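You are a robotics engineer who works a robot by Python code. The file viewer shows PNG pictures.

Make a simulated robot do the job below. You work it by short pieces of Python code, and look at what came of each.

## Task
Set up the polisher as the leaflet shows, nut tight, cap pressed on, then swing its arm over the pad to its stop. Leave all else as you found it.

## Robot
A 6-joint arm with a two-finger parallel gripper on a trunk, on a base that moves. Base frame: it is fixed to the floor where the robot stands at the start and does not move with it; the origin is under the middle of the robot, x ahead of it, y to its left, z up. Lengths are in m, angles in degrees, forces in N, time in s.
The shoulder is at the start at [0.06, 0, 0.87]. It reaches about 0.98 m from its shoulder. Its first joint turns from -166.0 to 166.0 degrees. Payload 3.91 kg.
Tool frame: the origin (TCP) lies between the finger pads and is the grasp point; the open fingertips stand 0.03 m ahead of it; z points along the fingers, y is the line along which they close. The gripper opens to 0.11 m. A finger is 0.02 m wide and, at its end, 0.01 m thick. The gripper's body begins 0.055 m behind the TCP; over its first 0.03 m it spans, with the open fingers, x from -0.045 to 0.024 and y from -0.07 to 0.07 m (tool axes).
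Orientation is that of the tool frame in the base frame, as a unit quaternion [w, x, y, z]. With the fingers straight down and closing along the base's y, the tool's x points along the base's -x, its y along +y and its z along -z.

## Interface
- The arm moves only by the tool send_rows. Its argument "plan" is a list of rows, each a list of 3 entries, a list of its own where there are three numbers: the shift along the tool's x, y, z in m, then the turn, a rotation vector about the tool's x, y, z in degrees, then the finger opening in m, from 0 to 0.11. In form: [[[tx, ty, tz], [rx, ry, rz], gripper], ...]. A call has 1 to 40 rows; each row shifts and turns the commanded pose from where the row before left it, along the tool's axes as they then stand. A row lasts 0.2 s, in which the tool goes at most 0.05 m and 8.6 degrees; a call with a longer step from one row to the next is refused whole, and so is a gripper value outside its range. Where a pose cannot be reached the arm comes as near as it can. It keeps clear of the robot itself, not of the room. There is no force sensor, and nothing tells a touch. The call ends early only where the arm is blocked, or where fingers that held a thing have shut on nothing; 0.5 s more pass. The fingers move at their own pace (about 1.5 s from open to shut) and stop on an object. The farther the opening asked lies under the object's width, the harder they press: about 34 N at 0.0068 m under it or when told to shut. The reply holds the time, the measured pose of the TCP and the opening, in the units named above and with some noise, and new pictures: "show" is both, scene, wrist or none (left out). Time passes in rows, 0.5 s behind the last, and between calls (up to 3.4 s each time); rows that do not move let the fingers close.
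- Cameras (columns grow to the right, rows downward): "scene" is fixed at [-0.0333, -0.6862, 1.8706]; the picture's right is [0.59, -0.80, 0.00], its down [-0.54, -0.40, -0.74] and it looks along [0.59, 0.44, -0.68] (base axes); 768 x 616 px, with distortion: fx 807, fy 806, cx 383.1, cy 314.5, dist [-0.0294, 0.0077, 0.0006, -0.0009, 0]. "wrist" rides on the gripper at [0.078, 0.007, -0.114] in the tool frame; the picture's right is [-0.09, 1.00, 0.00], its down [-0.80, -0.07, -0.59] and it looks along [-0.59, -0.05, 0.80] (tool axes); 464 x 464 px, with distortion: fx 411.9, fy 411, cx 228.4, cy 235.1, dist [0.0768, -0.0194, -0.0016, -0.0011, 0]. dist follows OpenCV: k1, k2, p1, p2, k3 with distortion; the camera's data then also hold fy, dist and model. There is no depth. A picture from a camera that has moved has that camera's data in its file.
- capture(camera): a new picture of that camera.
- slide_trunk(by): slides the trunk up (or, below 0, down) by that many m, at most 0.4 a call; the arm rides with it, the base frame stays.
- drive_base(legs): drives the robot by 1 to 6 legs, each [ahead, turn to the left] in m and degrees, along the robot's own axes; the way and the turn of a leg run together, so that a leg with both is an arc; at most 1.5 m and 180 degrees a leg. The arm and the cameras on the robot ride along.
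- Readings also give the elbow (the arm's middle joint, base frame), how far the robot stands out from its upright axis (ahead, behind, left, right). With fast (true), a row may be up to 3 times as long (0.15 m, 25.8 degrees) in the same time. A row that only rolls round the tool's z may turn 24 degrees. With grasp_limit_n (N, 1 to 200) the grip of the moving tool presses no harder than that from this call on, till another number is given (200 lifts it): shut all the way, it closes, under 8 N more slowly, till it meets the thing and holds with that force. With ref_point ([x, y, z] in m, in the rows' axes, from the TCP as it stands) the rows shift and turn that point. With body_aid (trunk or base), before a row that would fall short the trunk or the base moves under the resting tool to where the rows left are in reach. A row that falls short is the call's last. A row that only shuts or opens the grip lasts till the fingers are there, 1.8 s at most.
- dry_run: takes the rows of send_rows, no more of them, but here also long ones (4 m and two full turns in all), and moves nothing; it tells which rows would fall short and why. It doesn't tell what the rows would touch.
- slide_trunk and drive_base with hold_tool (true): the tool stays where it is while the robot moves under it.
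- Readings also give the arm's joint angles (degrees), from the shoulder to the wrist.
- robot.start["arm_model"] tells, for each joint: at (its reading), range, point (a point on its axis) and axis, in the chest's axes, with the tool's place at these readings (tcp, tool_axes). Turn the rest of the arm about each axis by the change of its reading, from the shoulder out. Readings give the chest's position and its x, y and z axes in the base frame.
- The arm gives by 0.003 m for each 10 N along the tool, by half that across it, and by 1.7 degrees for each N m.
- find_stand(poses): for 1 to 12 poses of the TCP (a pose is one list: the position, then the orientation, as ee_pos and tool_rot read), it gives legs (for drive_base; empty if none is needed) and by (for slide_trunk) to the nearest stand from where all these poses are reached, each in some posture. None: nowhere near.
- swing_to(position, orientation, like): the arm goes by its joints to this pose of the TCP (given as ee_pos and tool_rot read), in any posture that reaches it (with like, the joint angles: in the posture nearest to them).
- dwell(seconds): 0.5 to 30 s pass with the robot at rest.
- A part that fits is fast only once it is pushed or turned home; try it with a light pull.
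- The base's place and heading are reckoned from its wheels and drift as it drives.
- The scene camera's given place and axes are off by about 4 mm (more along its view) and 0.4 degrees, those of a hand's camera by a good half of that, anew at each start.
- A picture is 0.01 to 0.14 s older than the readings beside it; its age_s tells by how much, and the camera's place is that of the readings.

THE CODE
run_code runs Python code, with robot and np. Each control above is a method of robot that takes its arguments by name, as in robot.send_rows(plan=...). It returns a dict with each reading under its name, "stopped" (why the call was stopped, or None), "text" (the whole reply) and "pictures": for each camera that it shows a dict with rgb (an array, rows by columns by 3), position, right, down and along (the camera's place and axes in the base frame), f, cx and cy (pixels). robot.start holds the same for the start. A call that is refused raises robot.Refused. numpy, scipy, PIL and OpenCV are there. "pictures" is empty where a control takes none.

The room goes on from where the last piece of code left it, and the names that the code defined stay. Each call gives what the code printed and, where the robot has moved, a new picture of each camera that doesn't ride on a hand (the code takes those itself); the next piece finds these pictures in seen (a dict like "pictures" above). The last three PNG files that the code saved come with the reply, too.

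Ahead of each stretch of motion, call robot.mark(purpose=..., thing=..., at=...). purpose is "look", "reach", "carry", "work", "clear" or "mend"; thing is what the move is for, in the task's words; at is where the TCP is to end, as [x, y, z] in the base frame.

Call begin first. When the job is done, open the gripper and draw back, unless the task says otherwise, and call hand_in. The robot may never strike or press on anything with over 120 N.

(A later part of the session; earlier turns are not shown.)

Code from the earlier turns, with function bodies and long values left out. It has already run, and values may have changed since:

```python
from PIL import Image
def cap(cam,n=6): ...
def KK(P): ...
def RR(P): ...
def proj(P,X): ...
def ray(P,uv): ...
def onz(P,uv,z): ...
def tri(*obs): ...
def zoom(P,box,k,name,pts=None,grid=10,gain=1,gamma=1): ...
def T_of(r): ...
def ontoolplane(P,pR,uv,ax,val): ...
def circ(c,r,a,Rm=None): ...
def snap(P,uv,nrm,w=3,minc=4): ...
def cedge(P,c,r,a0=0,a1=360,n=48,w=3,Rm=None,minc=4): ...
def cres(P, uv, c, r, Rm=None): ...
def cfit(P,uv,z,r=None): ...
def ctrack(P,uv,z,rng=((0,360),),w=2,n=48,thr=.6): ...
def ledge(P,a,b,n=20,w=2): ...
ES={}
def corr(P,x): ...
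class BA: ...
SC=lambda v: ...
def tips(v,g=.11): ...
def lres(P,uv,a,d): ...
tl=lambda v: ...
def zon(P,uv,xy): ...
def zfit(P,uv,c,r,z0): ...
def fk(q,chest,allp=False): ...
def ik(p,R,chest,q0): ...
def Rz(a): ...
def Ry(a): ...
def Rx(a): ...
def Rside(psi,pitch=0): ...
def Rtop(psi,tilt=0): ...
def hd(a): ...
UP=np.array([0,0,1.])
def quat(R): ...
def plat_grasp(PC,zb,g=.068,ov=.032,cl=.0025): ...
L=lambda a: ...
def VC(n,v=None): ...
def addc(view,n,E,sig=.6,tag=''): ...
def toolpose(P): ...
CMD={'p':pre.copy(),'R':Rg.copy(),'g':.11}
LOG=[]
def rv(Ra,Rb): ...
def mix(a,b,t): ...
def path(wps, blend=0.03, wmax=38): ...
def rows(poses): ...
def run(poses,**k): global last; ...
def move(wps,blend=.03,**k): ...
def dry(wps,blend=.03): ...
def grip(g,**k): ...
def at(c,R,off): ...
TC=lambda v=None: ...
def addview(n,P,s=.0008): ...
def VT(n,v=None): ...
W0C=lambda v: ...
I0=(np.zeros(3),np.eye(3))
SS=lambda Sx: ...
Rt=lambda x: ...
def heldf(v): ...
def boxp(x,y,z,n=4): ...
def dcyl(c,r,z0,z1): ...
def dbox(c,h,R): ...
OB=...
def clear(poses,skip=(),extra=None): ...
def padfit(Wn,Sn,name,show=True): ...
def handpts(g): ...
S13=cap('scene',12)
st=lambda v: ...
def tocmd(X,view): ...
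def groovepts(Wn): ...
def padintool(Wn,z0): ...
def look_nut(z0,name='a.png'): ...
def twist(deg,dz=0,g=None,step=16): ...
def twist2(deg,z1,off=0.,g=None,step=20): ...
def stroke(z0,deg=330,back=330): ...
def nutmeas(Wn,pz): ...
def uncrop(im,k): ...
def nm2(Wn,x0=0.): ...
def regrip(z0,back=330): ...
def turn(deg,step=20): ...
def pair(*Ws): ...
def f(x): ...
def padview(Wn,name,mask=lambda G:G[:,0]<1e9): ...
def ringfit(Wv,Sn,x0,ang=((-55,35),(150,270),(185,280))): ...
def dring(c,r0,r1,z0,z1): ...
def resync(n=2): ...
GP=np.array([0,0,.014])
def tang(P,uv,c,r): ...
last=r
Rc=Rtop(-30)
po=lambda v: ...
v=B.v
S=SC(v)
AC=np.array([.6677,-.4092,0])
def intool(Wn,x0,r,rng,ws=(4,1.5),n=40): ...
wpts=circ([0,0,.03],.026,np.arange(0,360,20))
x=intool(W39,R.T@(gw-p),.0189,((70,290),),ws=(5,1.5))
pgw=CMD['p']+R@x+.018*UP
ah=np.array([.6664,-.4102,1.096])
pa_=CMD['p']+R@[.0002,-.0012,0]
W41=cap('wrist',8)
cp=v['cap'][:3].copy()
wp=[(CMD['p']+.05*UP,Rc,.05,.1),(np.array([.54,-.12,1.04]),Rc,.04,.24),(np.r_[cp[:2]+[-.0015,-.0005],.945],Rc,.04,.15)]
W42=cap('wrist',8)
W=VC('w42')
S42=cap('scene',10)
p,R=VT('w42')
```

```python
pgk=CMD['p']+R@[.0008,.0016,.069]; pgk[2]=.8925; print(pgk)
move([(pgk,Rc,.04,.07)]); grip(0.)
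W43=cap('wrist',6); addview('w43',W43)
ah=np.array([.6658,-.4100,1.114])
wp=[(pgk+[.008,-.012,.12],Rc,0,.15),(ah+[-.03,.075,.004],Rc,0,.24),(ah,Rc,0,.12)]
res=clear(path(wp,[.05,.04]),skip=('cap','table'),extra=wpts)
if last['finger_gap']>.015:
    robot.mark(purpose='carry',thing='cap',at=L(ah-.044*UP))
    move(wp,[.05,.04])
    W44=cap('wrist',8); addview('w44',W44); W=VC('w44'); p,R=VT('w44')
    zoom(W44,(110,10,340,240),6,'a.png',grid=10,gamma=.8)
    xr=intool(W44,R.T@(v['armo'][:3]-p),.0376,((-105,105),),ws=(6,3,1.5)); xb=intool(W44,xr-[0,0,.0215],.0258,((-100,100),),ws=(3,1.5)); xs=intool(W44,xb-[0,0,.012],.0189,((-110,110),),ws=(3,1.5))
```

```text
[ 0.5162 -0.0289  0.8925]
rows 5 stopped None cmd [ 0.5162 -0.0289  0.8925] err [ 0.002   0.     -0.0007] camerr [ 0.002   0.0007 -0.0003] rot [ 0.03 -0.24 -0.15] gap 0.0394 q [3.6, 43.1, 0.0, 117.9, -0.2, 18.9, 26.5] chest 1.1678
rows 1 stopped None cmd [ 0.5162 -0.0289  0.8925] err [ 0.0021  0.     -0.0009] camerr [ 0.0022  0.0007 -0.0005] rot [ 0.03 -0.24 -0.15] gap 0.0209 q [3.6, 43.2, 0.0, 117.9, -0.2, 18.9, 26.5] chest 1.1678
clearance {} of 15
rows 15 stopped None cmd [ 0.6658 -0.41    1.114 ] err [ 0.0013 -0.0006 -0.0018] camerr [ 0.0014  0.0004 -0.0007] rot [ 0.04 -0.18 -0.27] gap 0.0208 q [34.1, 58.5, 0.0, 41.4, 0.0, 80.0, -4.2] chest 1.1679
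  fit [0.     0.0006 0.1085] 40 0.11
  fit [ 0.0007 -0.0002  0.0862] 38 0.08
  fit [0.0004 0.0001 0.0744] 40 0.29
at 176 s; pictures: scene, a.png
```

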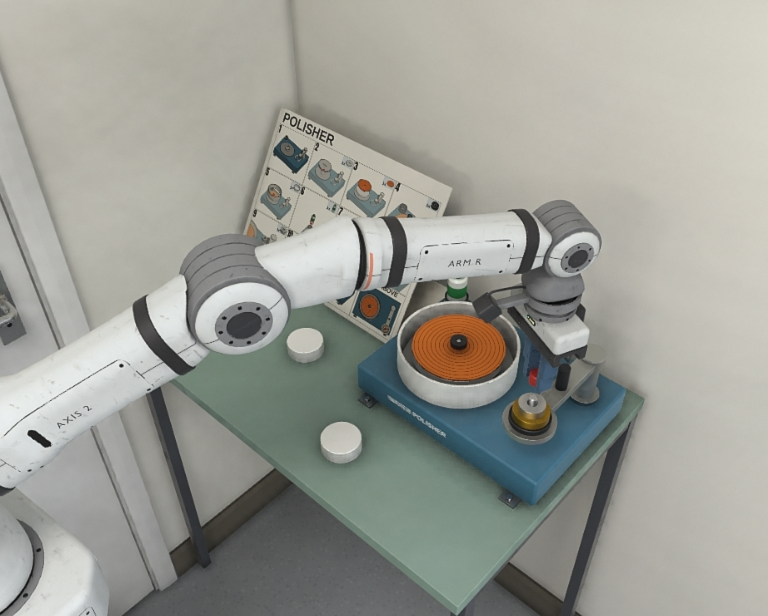

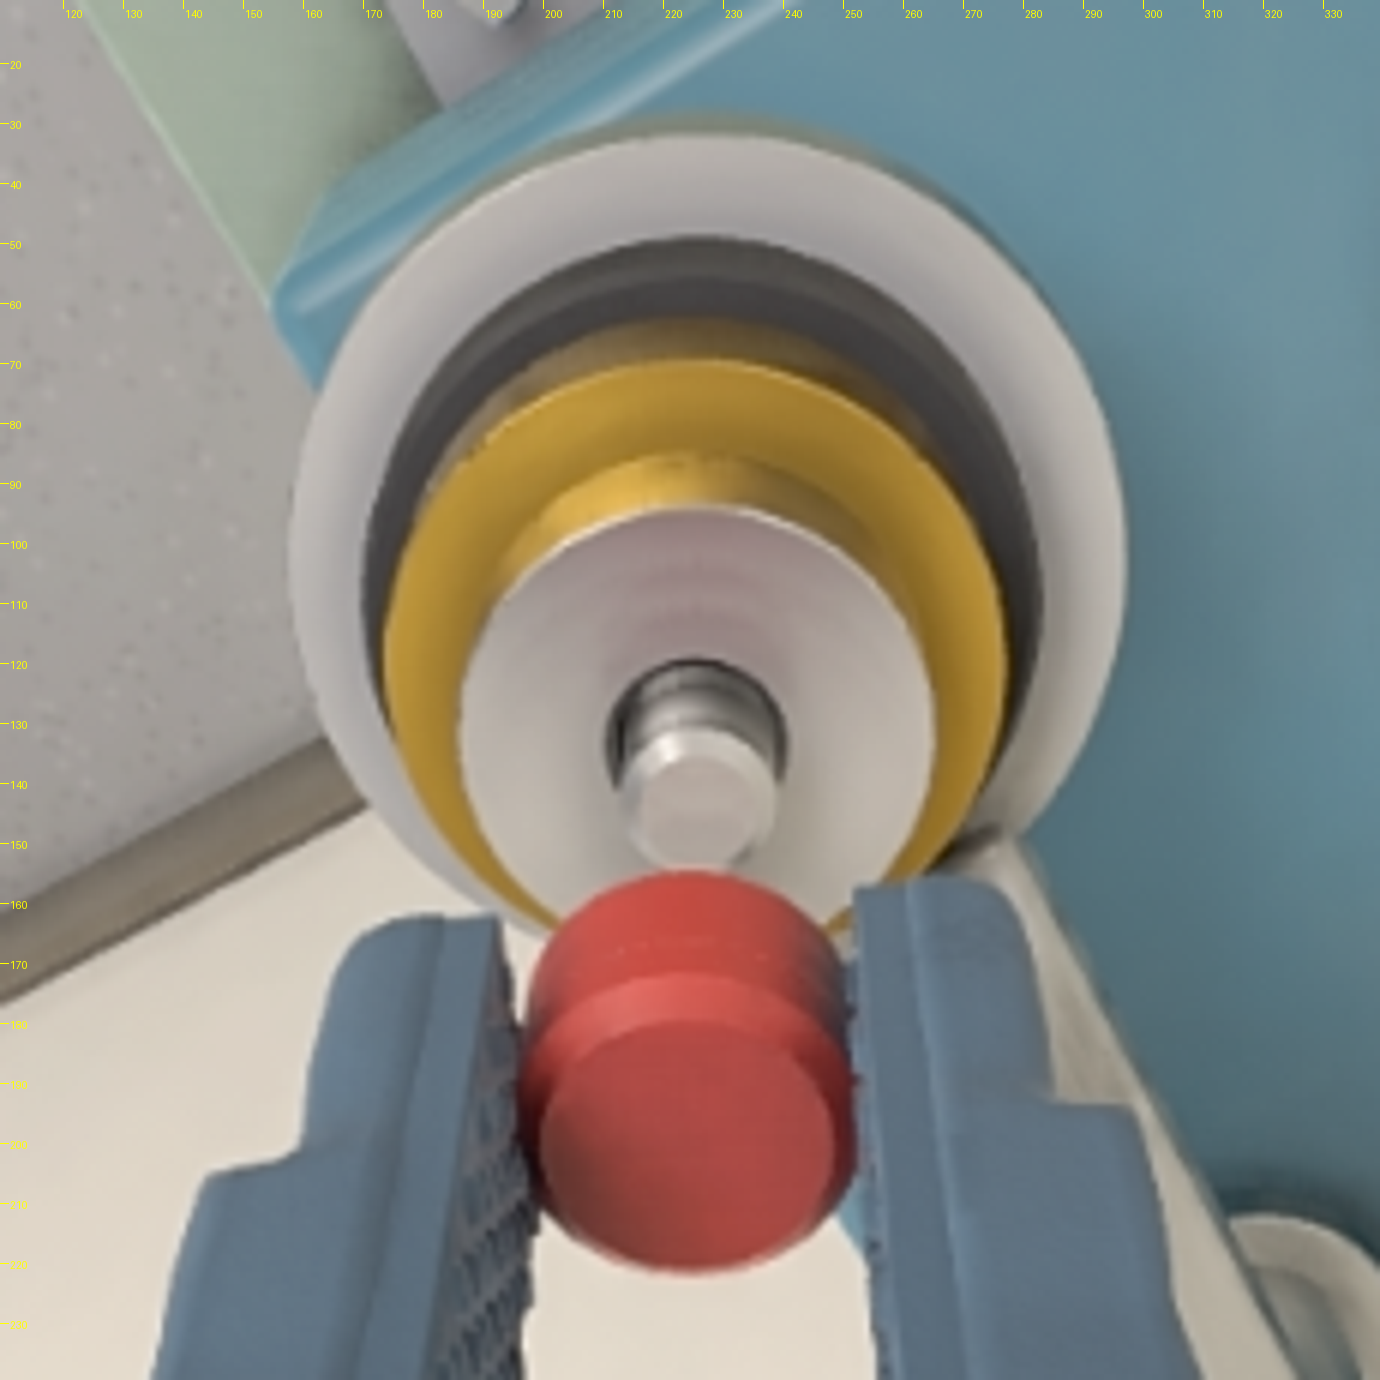

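```python
T=TC()
print('post top',ontoolplane(T,I0,[(225.7,144.8)],2,.0625))
zb=VT('w43')[0][2]-.861; print('cap bottom z in tool',zb,'near edge',ontoolplane(T,I0,[(224,154.3)],2,zb))
Wk=VC('w42'); c42=onz(Wk,(228.5,103.5),.861)+.011*hd(-30); print('cap top height',zon(Wk,(228.6,138),c42)-.861, tri((Wk,(228.6,138)),(VC('w43'),(224,200.3)),(VC('w0'),(216.5,133)),(S,(265.3,421))))
print('cap top',[ontoolplane(T,I0,[(224,200.3)],2,zb-h)[0] for h in (.016,.017)])
for z in (.014,.016,.018): print(ctrack({**T,'rgb':W44['rgb']},[(199.7,200),(224,179.3),(248.5,200),(224,221.3)],z,((-130,130),))[1:], ctrack({**T,'rgb':W42['rgb']},[(209.7,138),(228.5,120),(247.7,138),(228.5,156)],z+.0532,((-130,130),))[1:])
```

```text
post top [[0.0002 0.0002 0.0625]]
cap bottom z in tool 0.031025610385758018 near edge [[0.0104 0.0009 0.031 ]]
cap top height 0.015000000000000013 (array([ 0.5184, -0.0295,  0.8751]), [0.0006, 0.0012, 0.0009, 0.0003])
cap top [array([-0.0002,  0.    ,  0.015 ]), array([0.0004, 0.0001, 0.014 ])]
(array([0.    , 0.0001, 0.014 ]), np.float64(0.00886526692681367)) (array([0.0009, 0.0016, 0.0672]), np.float64(0.008826614192131585))
(array([-0.0012, -0.0001,  0.016 ]), np.float64(0.009004196984307088)) (array([0.    , 0.0015, 0.0692]), np.float64(0.008924241840462336))
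(array([-0.0024, -0.0002,  0.018 ]), np.float64(0.009143127049463457)) (array([-0.0008,  0.0014,  0.0712]), np.float64(0.009021869487282622))
at 176 s; pictures: none, as the robot has not moved
```

```python
pa_=CMD['p']+R@[.0006,.0002,0]; pa_[2]=CMD['p'][2]
move([(pa_-.025*UP,Rc,0,.04),(pa_-.037*UP,Rc,0,.015)],.003)
def look_cap(zg,name='a.png'):
    Wn=cap('wrist',8); zoom(Wn,(110,30,340,260),5,name,grid=10,gamma=.8)
    xb=intool(Wn,[0,0,zg],.0258,((-70,70),),ws=(5,3,1.5)); print('cap edges',snap(Wn,[(224,154.3),(224,179.3),(224,221.5)],np.tile([0,1.],(3,1)),4)[:,1]); return Wn
W45=look_cap(.0495)
```

```text
rows 9 stopped None cmd [ 0.6654 -0.4095  1.077 ] err [ 0.0023 -0.0007 -0.0011] camerr [ 0.0027  0.0001 -0.0004] rot [-0.01 -0.23 -0.15] gap 0.0208 q [34.0, 59.5, 0.0, 45.1, 0.0, 75.2, -4.1] chest 1.1678
  fit [ 0.0002 -0.0008  0.0493] 40 0.09
cap edges [154.5 179.6 221.9]
at 178 s; pictures: scene, a.png
```

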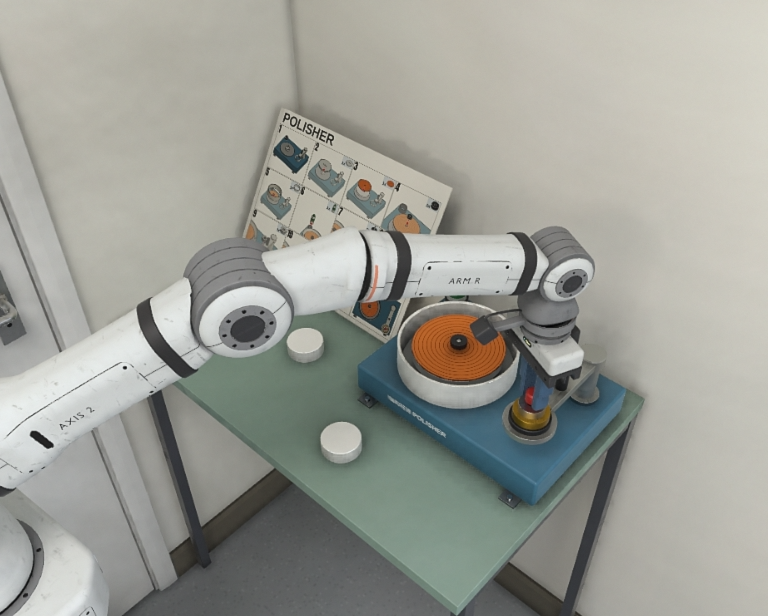

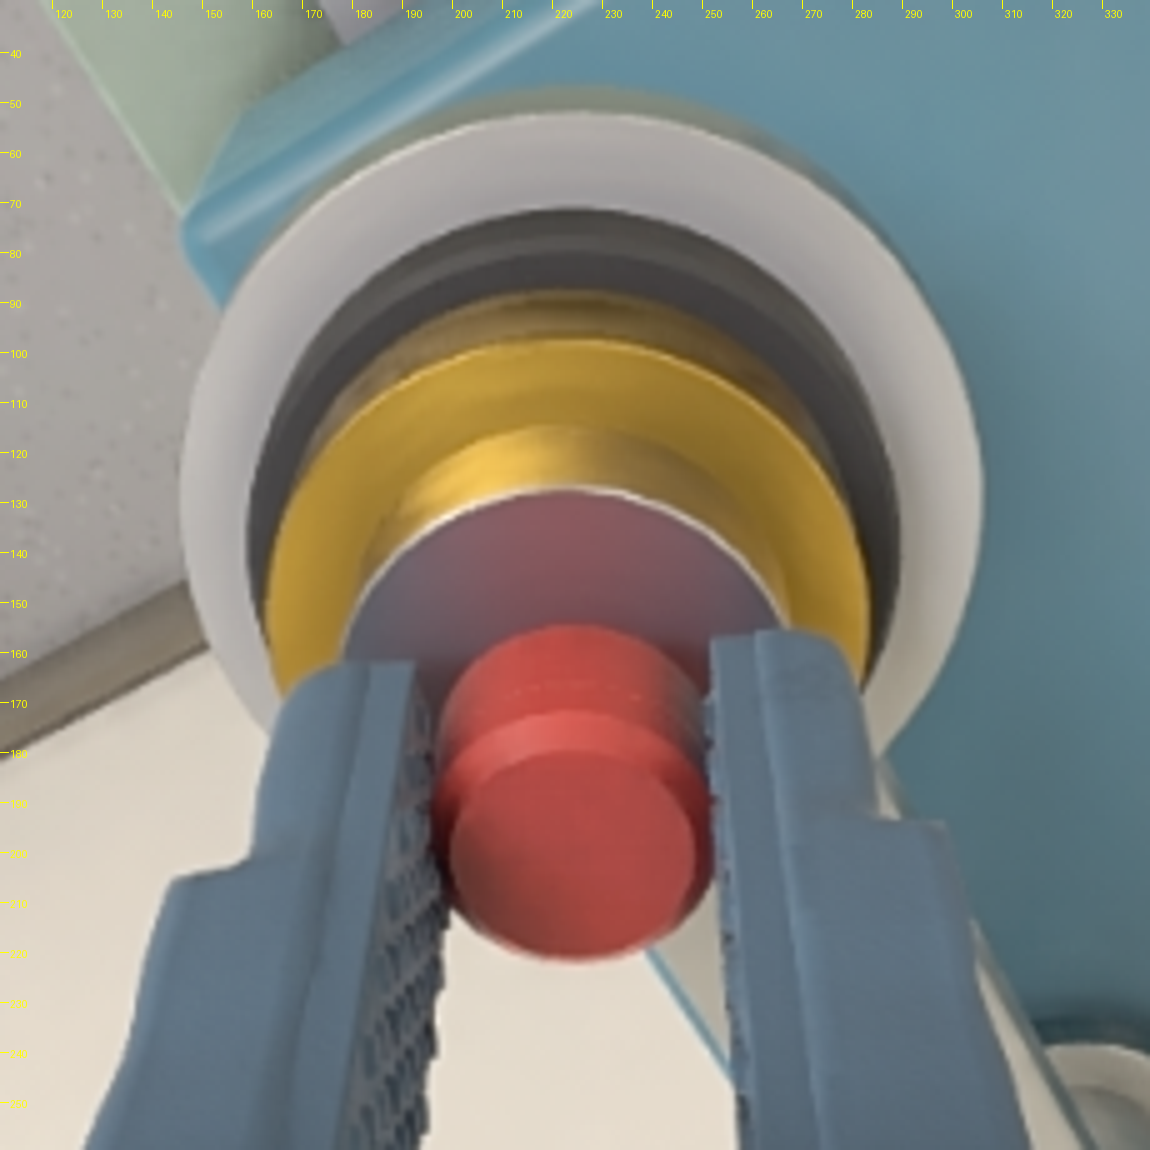

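```python
robot.mark(purpose='work',thing='cap',at=L(pa_-.0435*UP))
move([(pa_-.054*UP,Rc,0,.014)])
W46=look_cap(.0435)
```

```text
rows 8 stopped None cmd [ 0.6654 -0.4095  1.06  ] err [0.0012 0.0009 0.012 ] camerr [0.002  0.001  0.0114] rot [ 0.06 -0.67 -0.24] gap 0.0208 q [34.0, 59.7, 0.0, 45.7, -0.1, 74.0, -4.1] chest 1.1689
  fit [ 0.0001 -0.0004  0.0449] 39 0.08
cap edges [154.5 179.6 222. ]
at 180 s; pictures: scene, a.png
```

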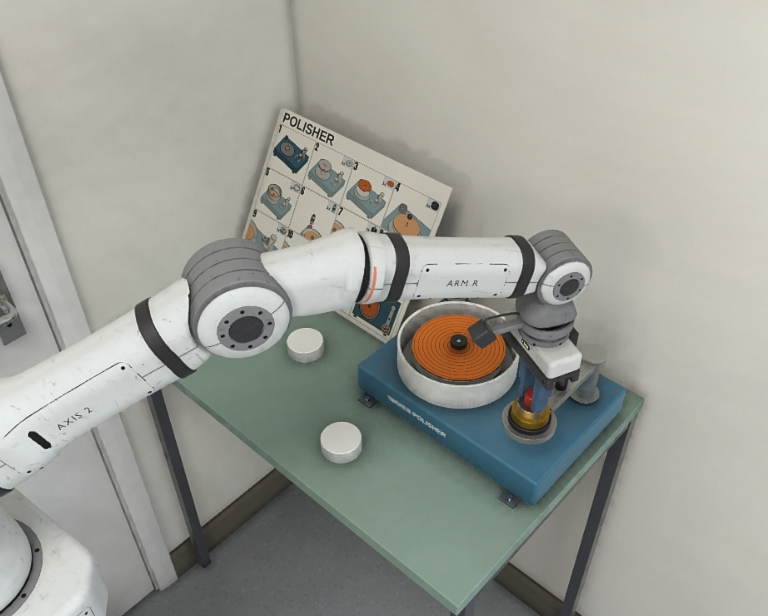

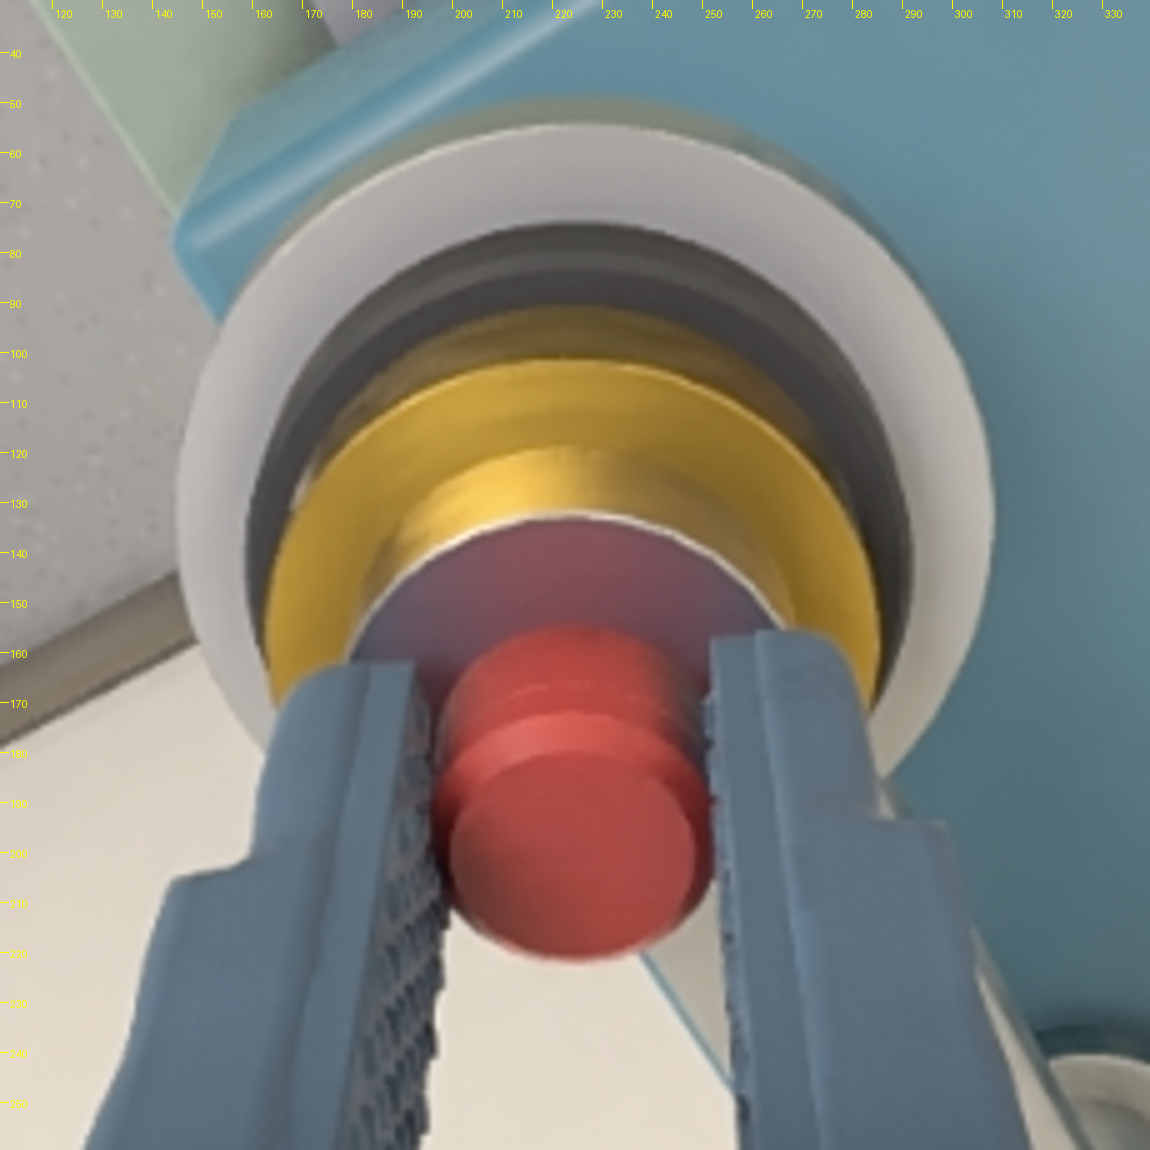

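```python
move([(pa_-.037*UP,Rc,0,.02)])
W47=look_cap(.046)
print('ring'); intool(W47,[0,0,.070],.0376,((-85,85),),ws=(5,3,1.5)); intool(W46,[0,0,.067],.0376,((-85,85),),ws=(5,3,1.5))
```

```text
rows 6 stopped None cmd [ 0.6654 -0.4095  1.077 ] err [ 0.0017  0.0013 -0.0037] camerr [ 0.0039  0.0014 -0.004 ] rot [-0.09 -0.15 -0.08] gap 0.0208 q [34.0, 59.6, 0.0, 45.3, 0.0, 75.0, -4.1] chest 1.1685
  fit [ 0.0001 -0.0004  0.0447] 40 0.08
cap edges [154.6 179.6 221.9]
ring
  fit [-0.0002  0.0002  0.0691] 40 0.11
  fit [-0.0004  0.0004  0.0676] 40 0.1
at 181 s; pictures: scene, a.png
```

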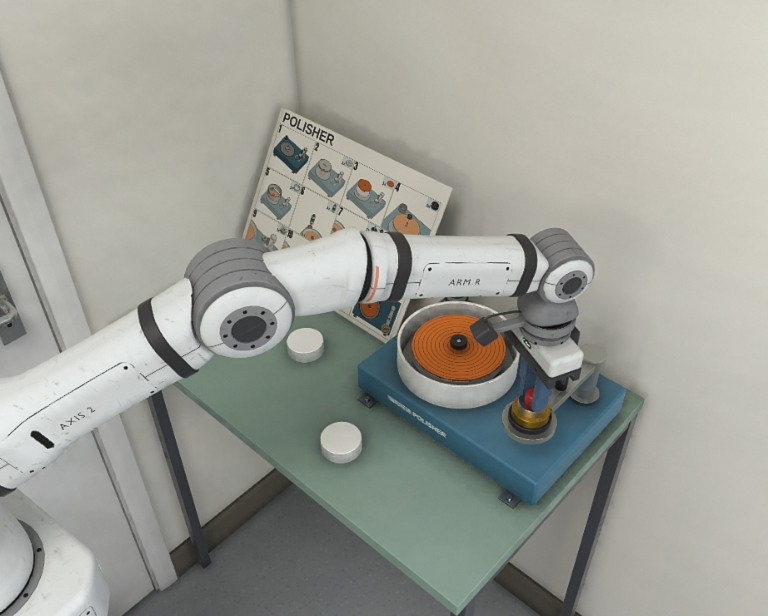

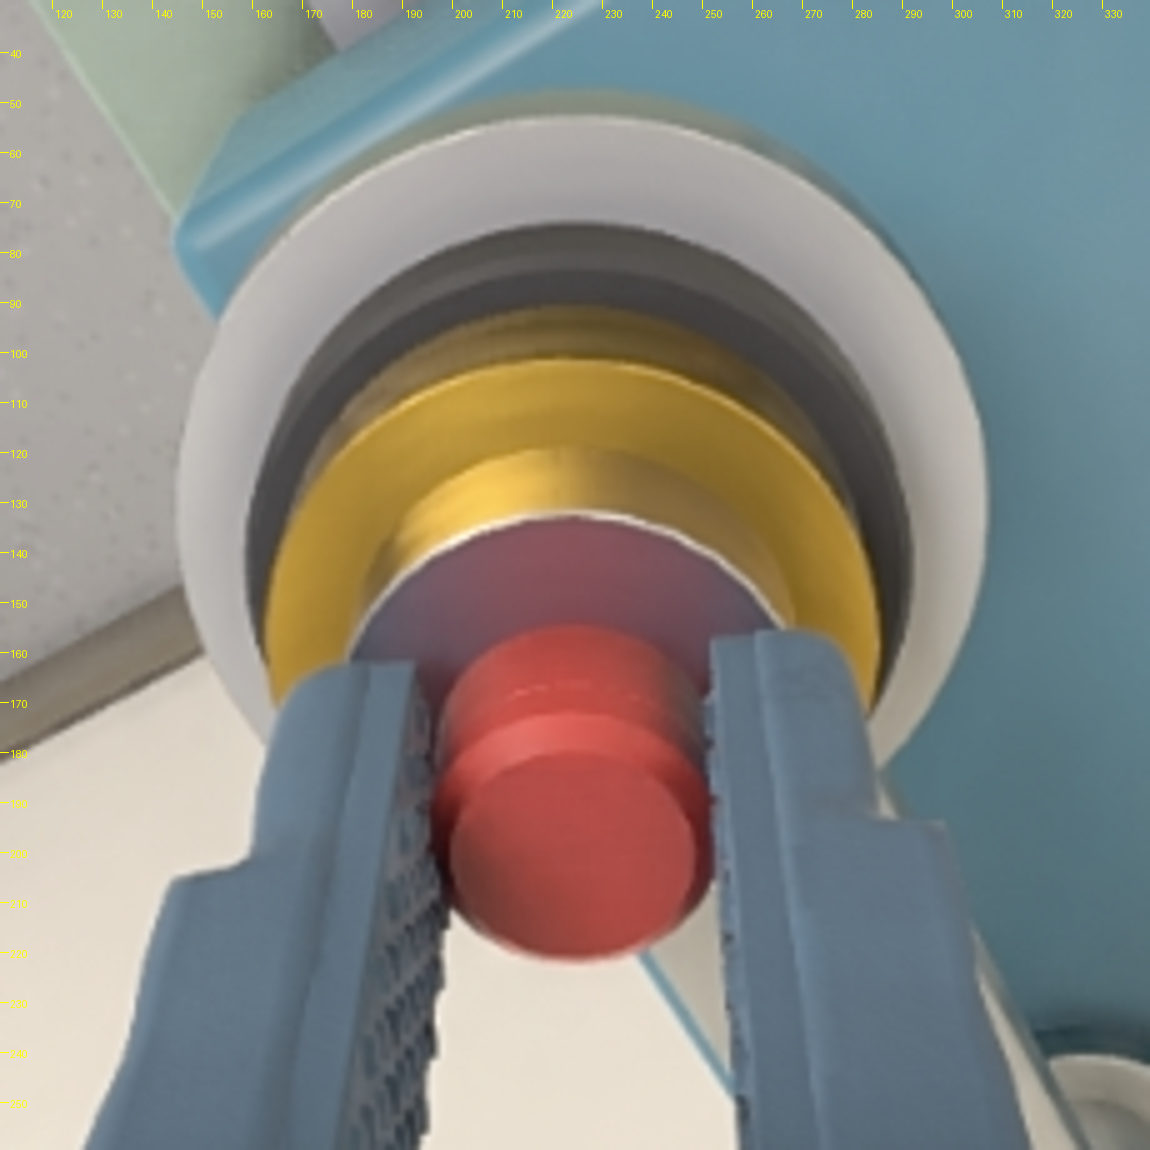

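```python
move([(pa_-.0435*UP,Rc,0,.02)])
robot.mark(purpose='clear',thing='cap',at=L(CMD['p']+.04*UP))
grip(.038)
kt=tri((S,(564.2,367)),(VC('w37'),(295.3,279.3)));print('knob top',kt)
pv=cfit(S,ES['pivot'],1.0125)[0]; print('pivot',pv,tri((S,(592.2,353.3)),(VC('w5'),(308,265)),(VC('w11'),(301.5,247))),'mid',(pv+AC)/2)
PV=np.array([.8273,-.4255,0]); KN=np.r_[((PV+AC)/2)[:2],kt[0][2]-.016]
OB['post']=dcyl(AC,.011,1,1.057); ch=np.array([0,0,1.168])
def kpose(a,PV=PV,KN=KN):
    R=Rtop(5-a,28); return at(PV+Rz(-a)@(KN-PV),R,GP),R
for a in (0,30,60,70,85): print(a,ik(*kpose(a),ch,[30,50,0,50,0,60,0])); clear([(*kpose(a),.036)],skip=('knob',))
pk,Rk=kpose(0)
wp=[(CMD['p']+.04*UP,Rc,.038,.08),(pk+np.array([-.012,0,.058]),Rk,.038,.1)]
res=clear(path(wp,.015)[2:])
if 'every row' in dry(wp,.015):
    robot.mark(purpose='reach',thing='arm',at=L(pk))
    move(wp,.015)
    W48=cap('wrist',8); addview('w48',W48); W=VC('w48')
    zoom(W48,(0,0,464,320),3,'a.png',grid=20,gamma=.8,pts=np.vstack([proj(W,circ(np.r_[KN[:2],kt[0][2]],.008,np.arange(0,360,20))),proj(W,circ(PV+1.0125*UP,.021,np.arange(0,360,20)))]))
```

```text
rows 3 stopped None cmd [ 0.6654 -0.4095  1.0705] err [0.0019 0.0007 0.0009] camerr [ 0.0017 -0.0009  0.0022] rot [-0.04 -0.48 -0.25] gap 0.0208 q [34.0, 59.6, 0.0, 45.8, 0.0, 74.2, -4.2] chest 1.1688
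rows 1 stopped None cmd [ 0.6654 -0.4095  1.0705] err [ 0.0015  0.0007 -0.0002] camerr [ 0.0035  0.0003 -0.0016] rot [-0.14 -0.03 -0.24] gap 0.0377 q [34.1, 60.1, 0.0, 45.0, 0.2, 74.9, -4.3] chest 1.1686
knob top (array([ 0.7432, -0.417 ,  1.0507]), [0.0009, 0.0009])
pivot [ 0.8287 -0.4252  1.0125] (array([ 0.8287, -0.4246,  1.0128]), [0.0009, 0.001, 0.0015]) mid [ 0.7482 -0.4172  0.5062]
0 (array([ 36.1,  60.6,   0. ,  51.5,  24.2,  48.7, -54.1]), 0.0)
clearance {'arm': (0.0087, 0)} of 1
30 (array([28.8, 55.1,  0. , 62.4,  3.2, 34.5, -6. ]), 0.0)
clearance {'arm': (0.0087, 0)} of 1
60 (array([ 21.6,  61.2,   0. ,  50.3, -20.8,  46.6,  44.8]), 0.0)
clearance {'arm': (0.0261, 0)} of 1
70 (array([ 19.9,  66.7,   0. ,  38.9, -23.6,  56.1,  55.3]), 0.0)
clearance {} of 1
85 (array([ 18.1,  80.4,   0. ,  11.2, -25.4,  72.8,  65.5]), 11.6)
clearance {} of 1
clearance {'post': (0.0234, 1)} of 7
every row is in reach
rows 9 stopped None cmd [ 0.729  -0.4179  1.1051] err [ 0.0022  0.0004 -0.0009] camerr [ 0.0024  0.0008 -0.001 ] rot [-0.14 -0.01 -0.14] gap 0.0377 q [36.6, 55.7, 0.0, 52.3, 23.1, 52.7, -52.7] chest 1.1686
at 185 s; pictures: scene, a.png
```

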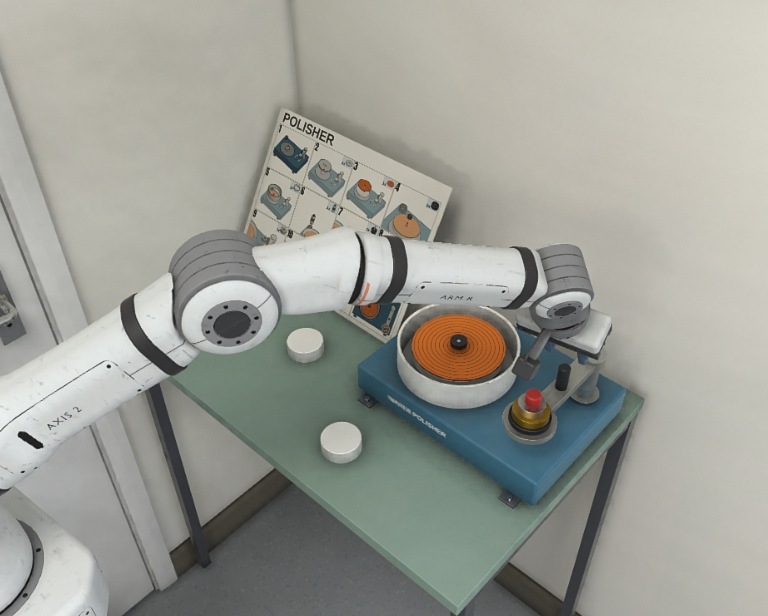

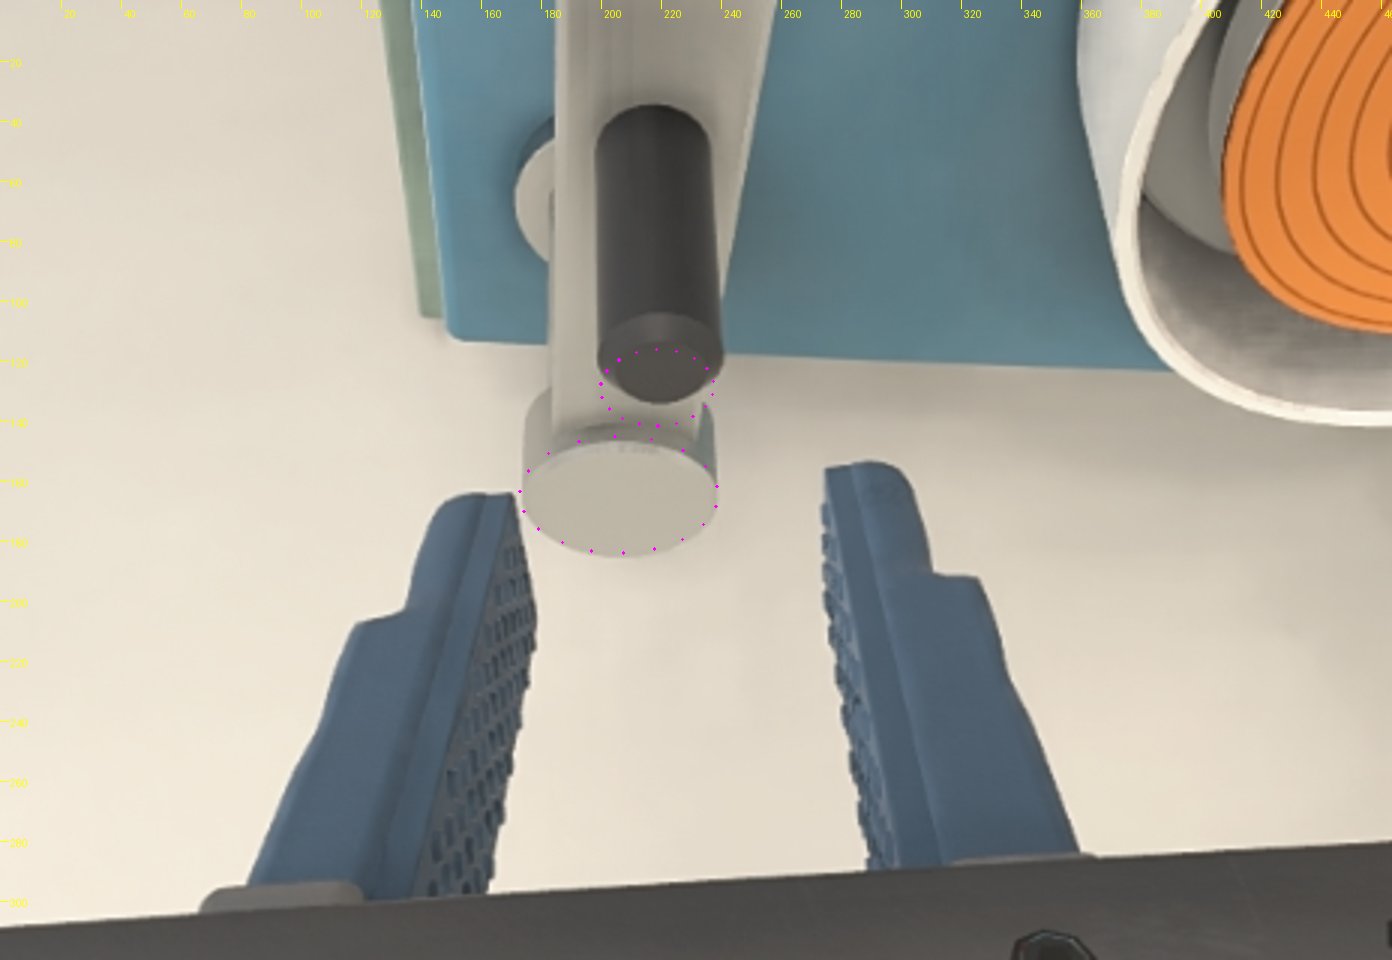

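```python
kt=tri((S,(564.2,367)),(VC('w37'),(295.3,279.3)),(W,(219.7,123.3)));print('knob top',kt)
pvw=cfit(W,[(173.6,165),(206,146),(238.5,165),(206,184.7)],1.0127)[0];print('pivot in this view',pvw, 'knob in this view',onz(W,(219.7,123.3),kt[0][2]))
PVw=np.array([.8287,-.425,0]); KNw=np.r_[kt[0][:2],kt[0][2]-.015]; print('radius',np.linalg.norm((KNw-PVw)[:2]))
off=CMD['p']-VT('w48')[0]; print(off)
PVc=PVw+off; KNc=KNw+off
def kpose(a):
    R=Rtop(9-a,28); return at(PVc+Rz(-a)@(KNc-PVc),R,GP),R
def arc(a0,a1,step=6):
    n=int(np.ceil(abs(a1-a0)/step))+1; wt=np.ones(n); wt[0]=wt[-1]=.5
    return [(*kpose(a0+(a1-a0)*t),0.) for t in np.cumsum(wt)/wt.sum()]
def armangle():
    l=LOG[-1]; g=(l[2]+l[4])/2+l[5]@GP; a=g-PVw; b=KNw-PVw
    ang=np.degrees(np.arctan2(b[1],b[0])-np.arctan2(a[1],a[0])); print('   arm angle',round(ang,1),'radius',round(np.linalg.norm(a[:2]),4)); return ang
assert abs(np.linalg.norm((KNw-PVw)[:2])-.085)<.003
move([(*kpose(0),.034,.06)]); grip(0.); armangle()
robot.mark(purpose='work',thing='arm',at=L(kpose(67)[0]))
run(arc(0,50)); armangle()
W49=cap('wrist',4); zoom(W49,(0,0,464,320),3,'a.png',grid=20,gamma=.8)
```

```text
knob top (array([ 0.7431, -0.417 ,  1.051 ]), [0.0011, 0.0008, 0.0003])
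pivot in this view [ 0.8279 -0.4254  1.0127] knob in this view [ 0.7435 -0.4169  1.051 ]
radius 0.08600354898411161
[-0.0024 -0.0008  0.001 ]
rows 6 stopped None cmd [ 0.7341 -0.4188  1.0494] err [ 0.0021  0.0001 -0.001 ] camerr [ 0.0023  0.0021 -0.0007] rot [-0.08 -0.03 -0.04] gap 0.034 q [36.7, 60.6, 0.0, 51.1, 25.6, 50.8, -59.1] chest 1.1686
rows 1 stopped None cmd [ 0.7341 -0.4188  1.0494] err [0.0016 0.0004 0.0005] camerr [ 0.0041 -0.0004  0.0006] rot [ 0.04  0.04 -0.15] gap 0.0172 q [36.7, 60.7, 0.0, 50.9, 25.6, 51.0, -59.0] chest 1.1686
   arm angle -0.5 radius 0.0856
rows 10 stopped None cmd [ 0.7724 -0.3507  1.0494] err [ 0.0018 -0.0012  0.0005] camerr [ 0.0016  0.0001 -0.0002] rot [ 0.06 -0.25  0.19] gap 0.0172 q [24.2, 56.2, 0.0, 60.0, -13.2, 37.5, 25.7] chest 1.1686
   arm angle 49.1 radius 0.0853
at 190 s; pictures: scene, a.png
```

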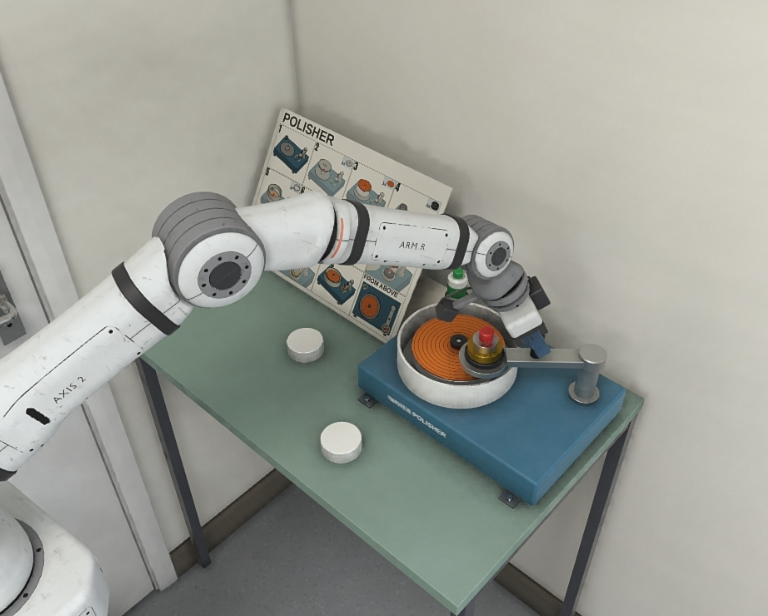

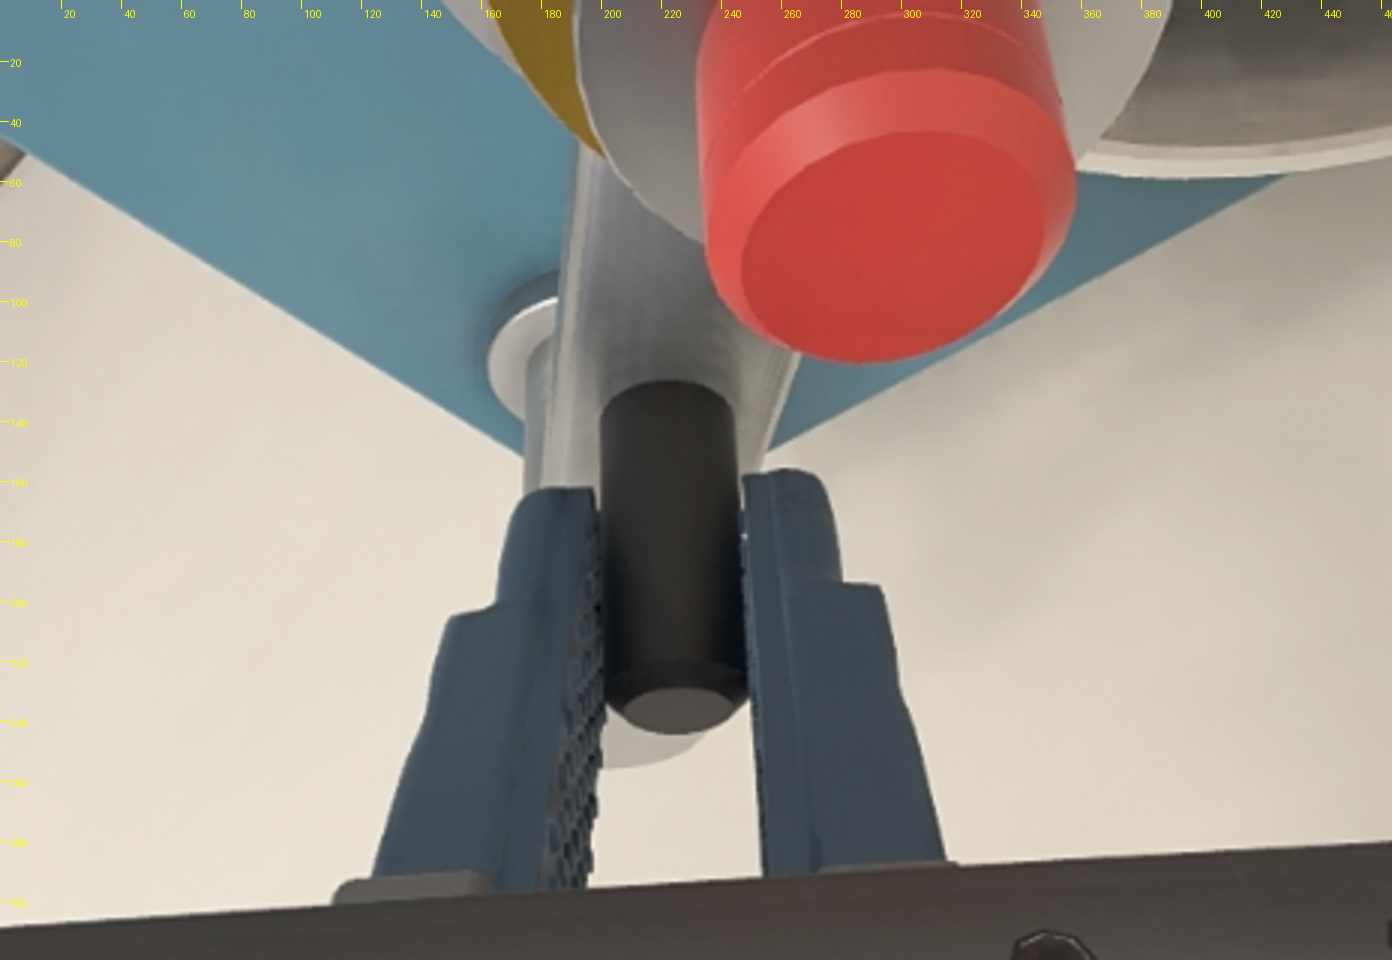

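```python
def redc(Sn):
    a=Sn['rgb'][290:430,440:560].astype(float); m=(a[:,:,0]>2.3*a[:,:,1])&(a[:,:,1]<1.35*a[:,:,2]+4)&(a[:,:,0]>80); Y,X=np.nonzero(m)
    if len(X)<50: return None
    c=onz(S,(X.mean()+440,Y.mean()+290),1.0485); d=c-PVw; return round(np.degrees(np.arctan2(d[1],d[0])),1),round(np.linalg.norm(d[:2]),4),len(X)
print(redc(cap('scene',4)))
a=50
while a<76:
    run(arc(a,a+4,step=4)); a+=4; g=armangle(); print('  cmd',a,'cap heading',redc(cap('scene',4)))
    if last['stopped'] or a-g>2.3: break
S50=cap('scene',8); zoom(S50,(380,250,630,430),6,'a.png')
```

```text
(np.float64(125.5), np.float64(0.1612), 199)
rows 2 stopped None cmd [ 0.7778 -0.3471  1.0494] err [ 0.0019 -0.0007  0.    ] camerr [ 0.0019  0.0003 -0.0014] rot [ 0.03 -0.23  0.06] gap 0.0172 q [23.2, 57.3, 0.0, 57.9, -16.2, 39.6, 32.1] chest 1.1686
   arm angle 53.4 radius 0.0854
  cmd 54 cap heading (np.float64(121.6), np.float64(0.1613), 186)
rows 2 stopped None cmd [ 0.7834 -0.344   1.0494] err [ 0.0013 -0.0015  0.0007] camerr [ 0.0028 -0.0006 -0.0008] rot [ 0.04 -0.33  0.01] gap 0.0172 q [22.3, 58.5, 0.0, 55.4, -18.6, 42.0, 38.0] chest 1.1686
   arm angle 57.2 radius 0.0844
  cmd 58 cap heading (np.float64(117.7), np.float64(0.1613), 179)
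rows 2 stopped None cmd [ 0.7892 -0.3412  1.0494] err [ 0.0009 -0.0001 -0.0002] camerr [ 0.0026 -0.0007 -0.0002] rot [ 0.02 -0.23 -0.17] gap 0.0172 q [21.5, 60.0, 0.0, 52.4, -20.6, 44.9, 43.3] chest 1.1687
   arm angle 61.3 radius 0.0851
  cmd 62 cap heading (np.float64(113.9), np.float64(0.1611), 176)
rows 2 stopped None cmd [ 0.7952 -0.3388  1.0494] err [ 0.0006 -0.0003 -0.0008] camerr [ 0.0016 -0.0001  0.0003] rot [-0.01 -0.32 -0.21] gap 0.0172 q [20.7, 61.7, 0.0, 48.9, -22.1, 48.1, 47.9] chest 1.1686
   arm angle 65.0 radius 0.0854
  cmd 66 cap heading (np.float64(110.4), np.float64(0.1608), 175)
rows 2 stopped None cmd [ 0.8013 -0.3368  1.0494] err [ 0.0018 -0.0012 -0.0009] camerr [ 0.0021 -0.0003  0.0008] rot [ 0.11 -0.22 -0.03] gap 0.0172 q [19.9, 64.2, 0.0, 43.8, -23.2, 52.4, 52.2] chest 1.1686
   arm angle 69.4 radius 0.0846
  cmd 70 cap heading (np.float64(106.6), np.float64(0.1611), 159)
rows 2 stopped None cmd [ 0.8076 -0.3353  1.0494] err [-0.0025 -0.0019  0.0012] camerr [-0.002  -0.0013  0.0001] rot [-0.2   0.06 -0.19] gap 0.0174 q [19.5, 66.4, 0.0, 39.3, -23.7, 56.3, 55.5] chest 1.1691
   arm angle 70.6 radius 0.0847
  cmd 74 cap heading (np.float64(105.5), np.float64(0.161), 147)
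at 195 s; pictures: scene, a.png
```

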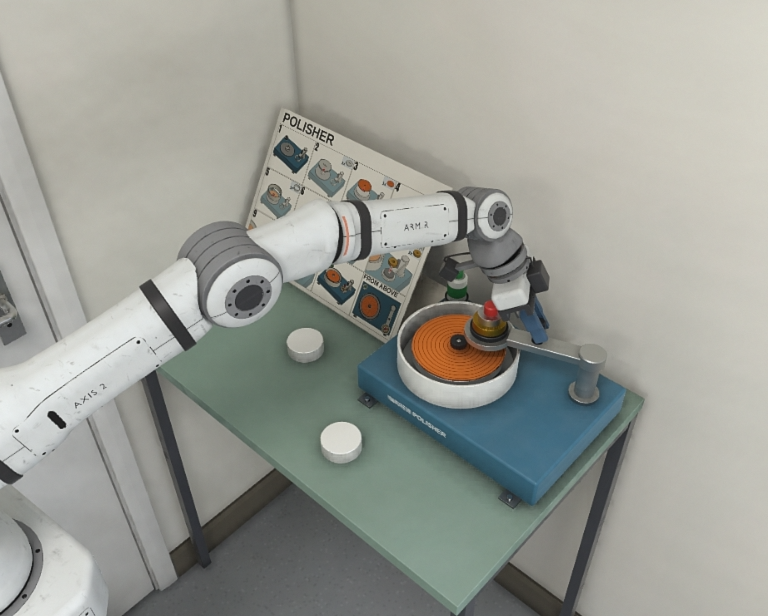

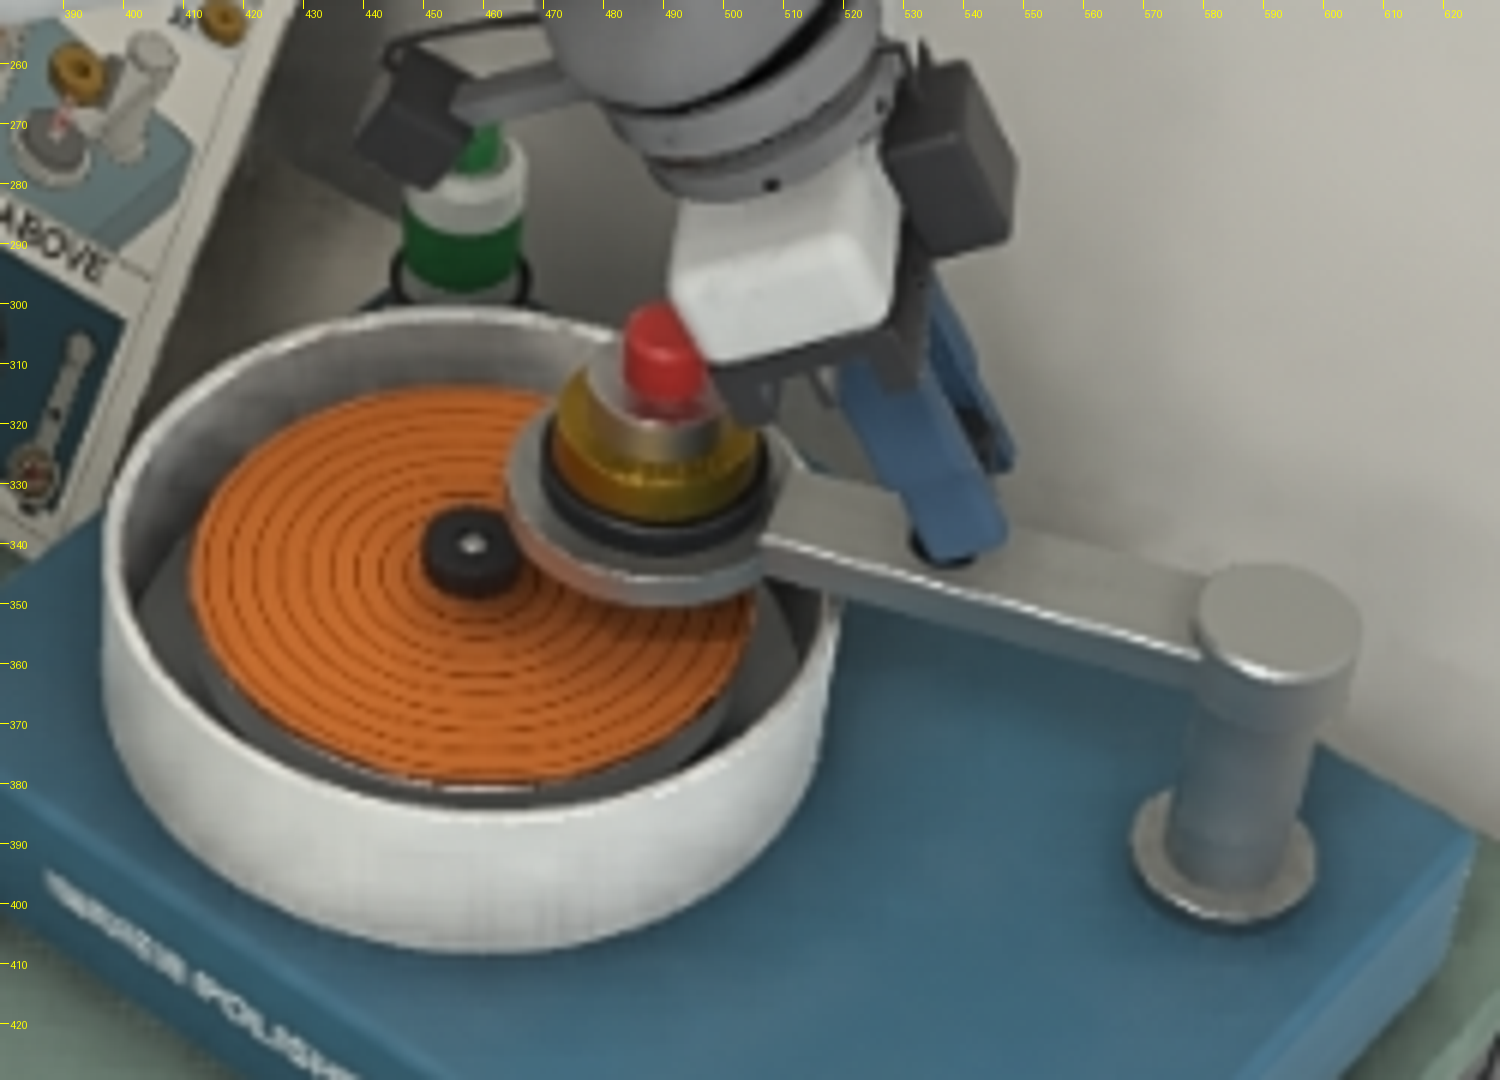

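```python
pend=np.array([.62,-.17,1.17])
robot.mark(purpose='clear',thing='arm',at=L(pend))
grip(.042)
hc_=PVw+.161*hd(105.5)
for k in ('arm','armring','knob','head','head2','cap'): OB.pop(k,None)
OB['post']=dcyl(hc_,.011,1,1.057); OB['head']=dcyl(hc_,.038,.98,1.038)
wp=[(CMD['p']+[-.006,.002,.06],CMD['R'],.042,.09),(pend,Rtop(-40,15),.042,.2)]
res=clear(path(wp,.02))
if 'every row' in dry(wp,.02): move(wp,.02)
W51=cap('wrist',8); S51=cap('scene',12); print(redc(S51))
zoom(W51,(0,0,464,320),3,'a.png',grid=20,gamma=.9); zoom(S51,(380,250,630,430),6,'b.png')
d=np.abs(S51['rgb'].astype(float)-S13['rgb']).max(2); Image.fromarray(np.clip(d*4,0,255).astype(np.uint8)).resize((1152,924)).save('c.png')
for Sn in (S50,S51): print(snap(Sn,[(520,342.5),(555,352.5),(570,357)],np.tile([0,1.],(3,1)),2.5),snap(Sn,[(490,350.3),(480,349)],np.tile([0,1.],(2,1)),3))
```

```text
rows 1 stopped None cmd [ 0.8076 -0.3353  1.0494] err [ 0.0014  0.0008 -0.0004] camerr [ 0.0015  0.0012 -0.0009] rot [-0.03  0.06 -0.21] gap 0.0425 q [19.3, 67.0, 0.0, 38.2, -23.5, 56.8, 55.4] chest 1.1683
clearance {'head': (0.0247, 0)} of 11
every row is in reach
rows 11 stopped None cmd [ 0.62 -0.17  1.17] err [ 0.0014  0.0006 -0.0003] camerr [ 0.0025  0.0024 -0.0006] rot [-0.05  0.13 -0.02] gap 0.0425 q [14.6, 24.2, 0.0, 95.5, -8.7, 47.2, 30.6] chest 1.1683
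(np.float64(104.8), np.float64(0.1605), 170)
[[520.  343.6]
 [555.  352.8]
 [570.  356.8]] [[490.  350.6]
 [480.  349.5]]
[[520.  343.6]
 [555.  352.8]
 [570.  356.8]] [[490.  350.6]
 [480.  349.5]]
at 198 s; pictures: scene, a.png, b.png, c.png
```

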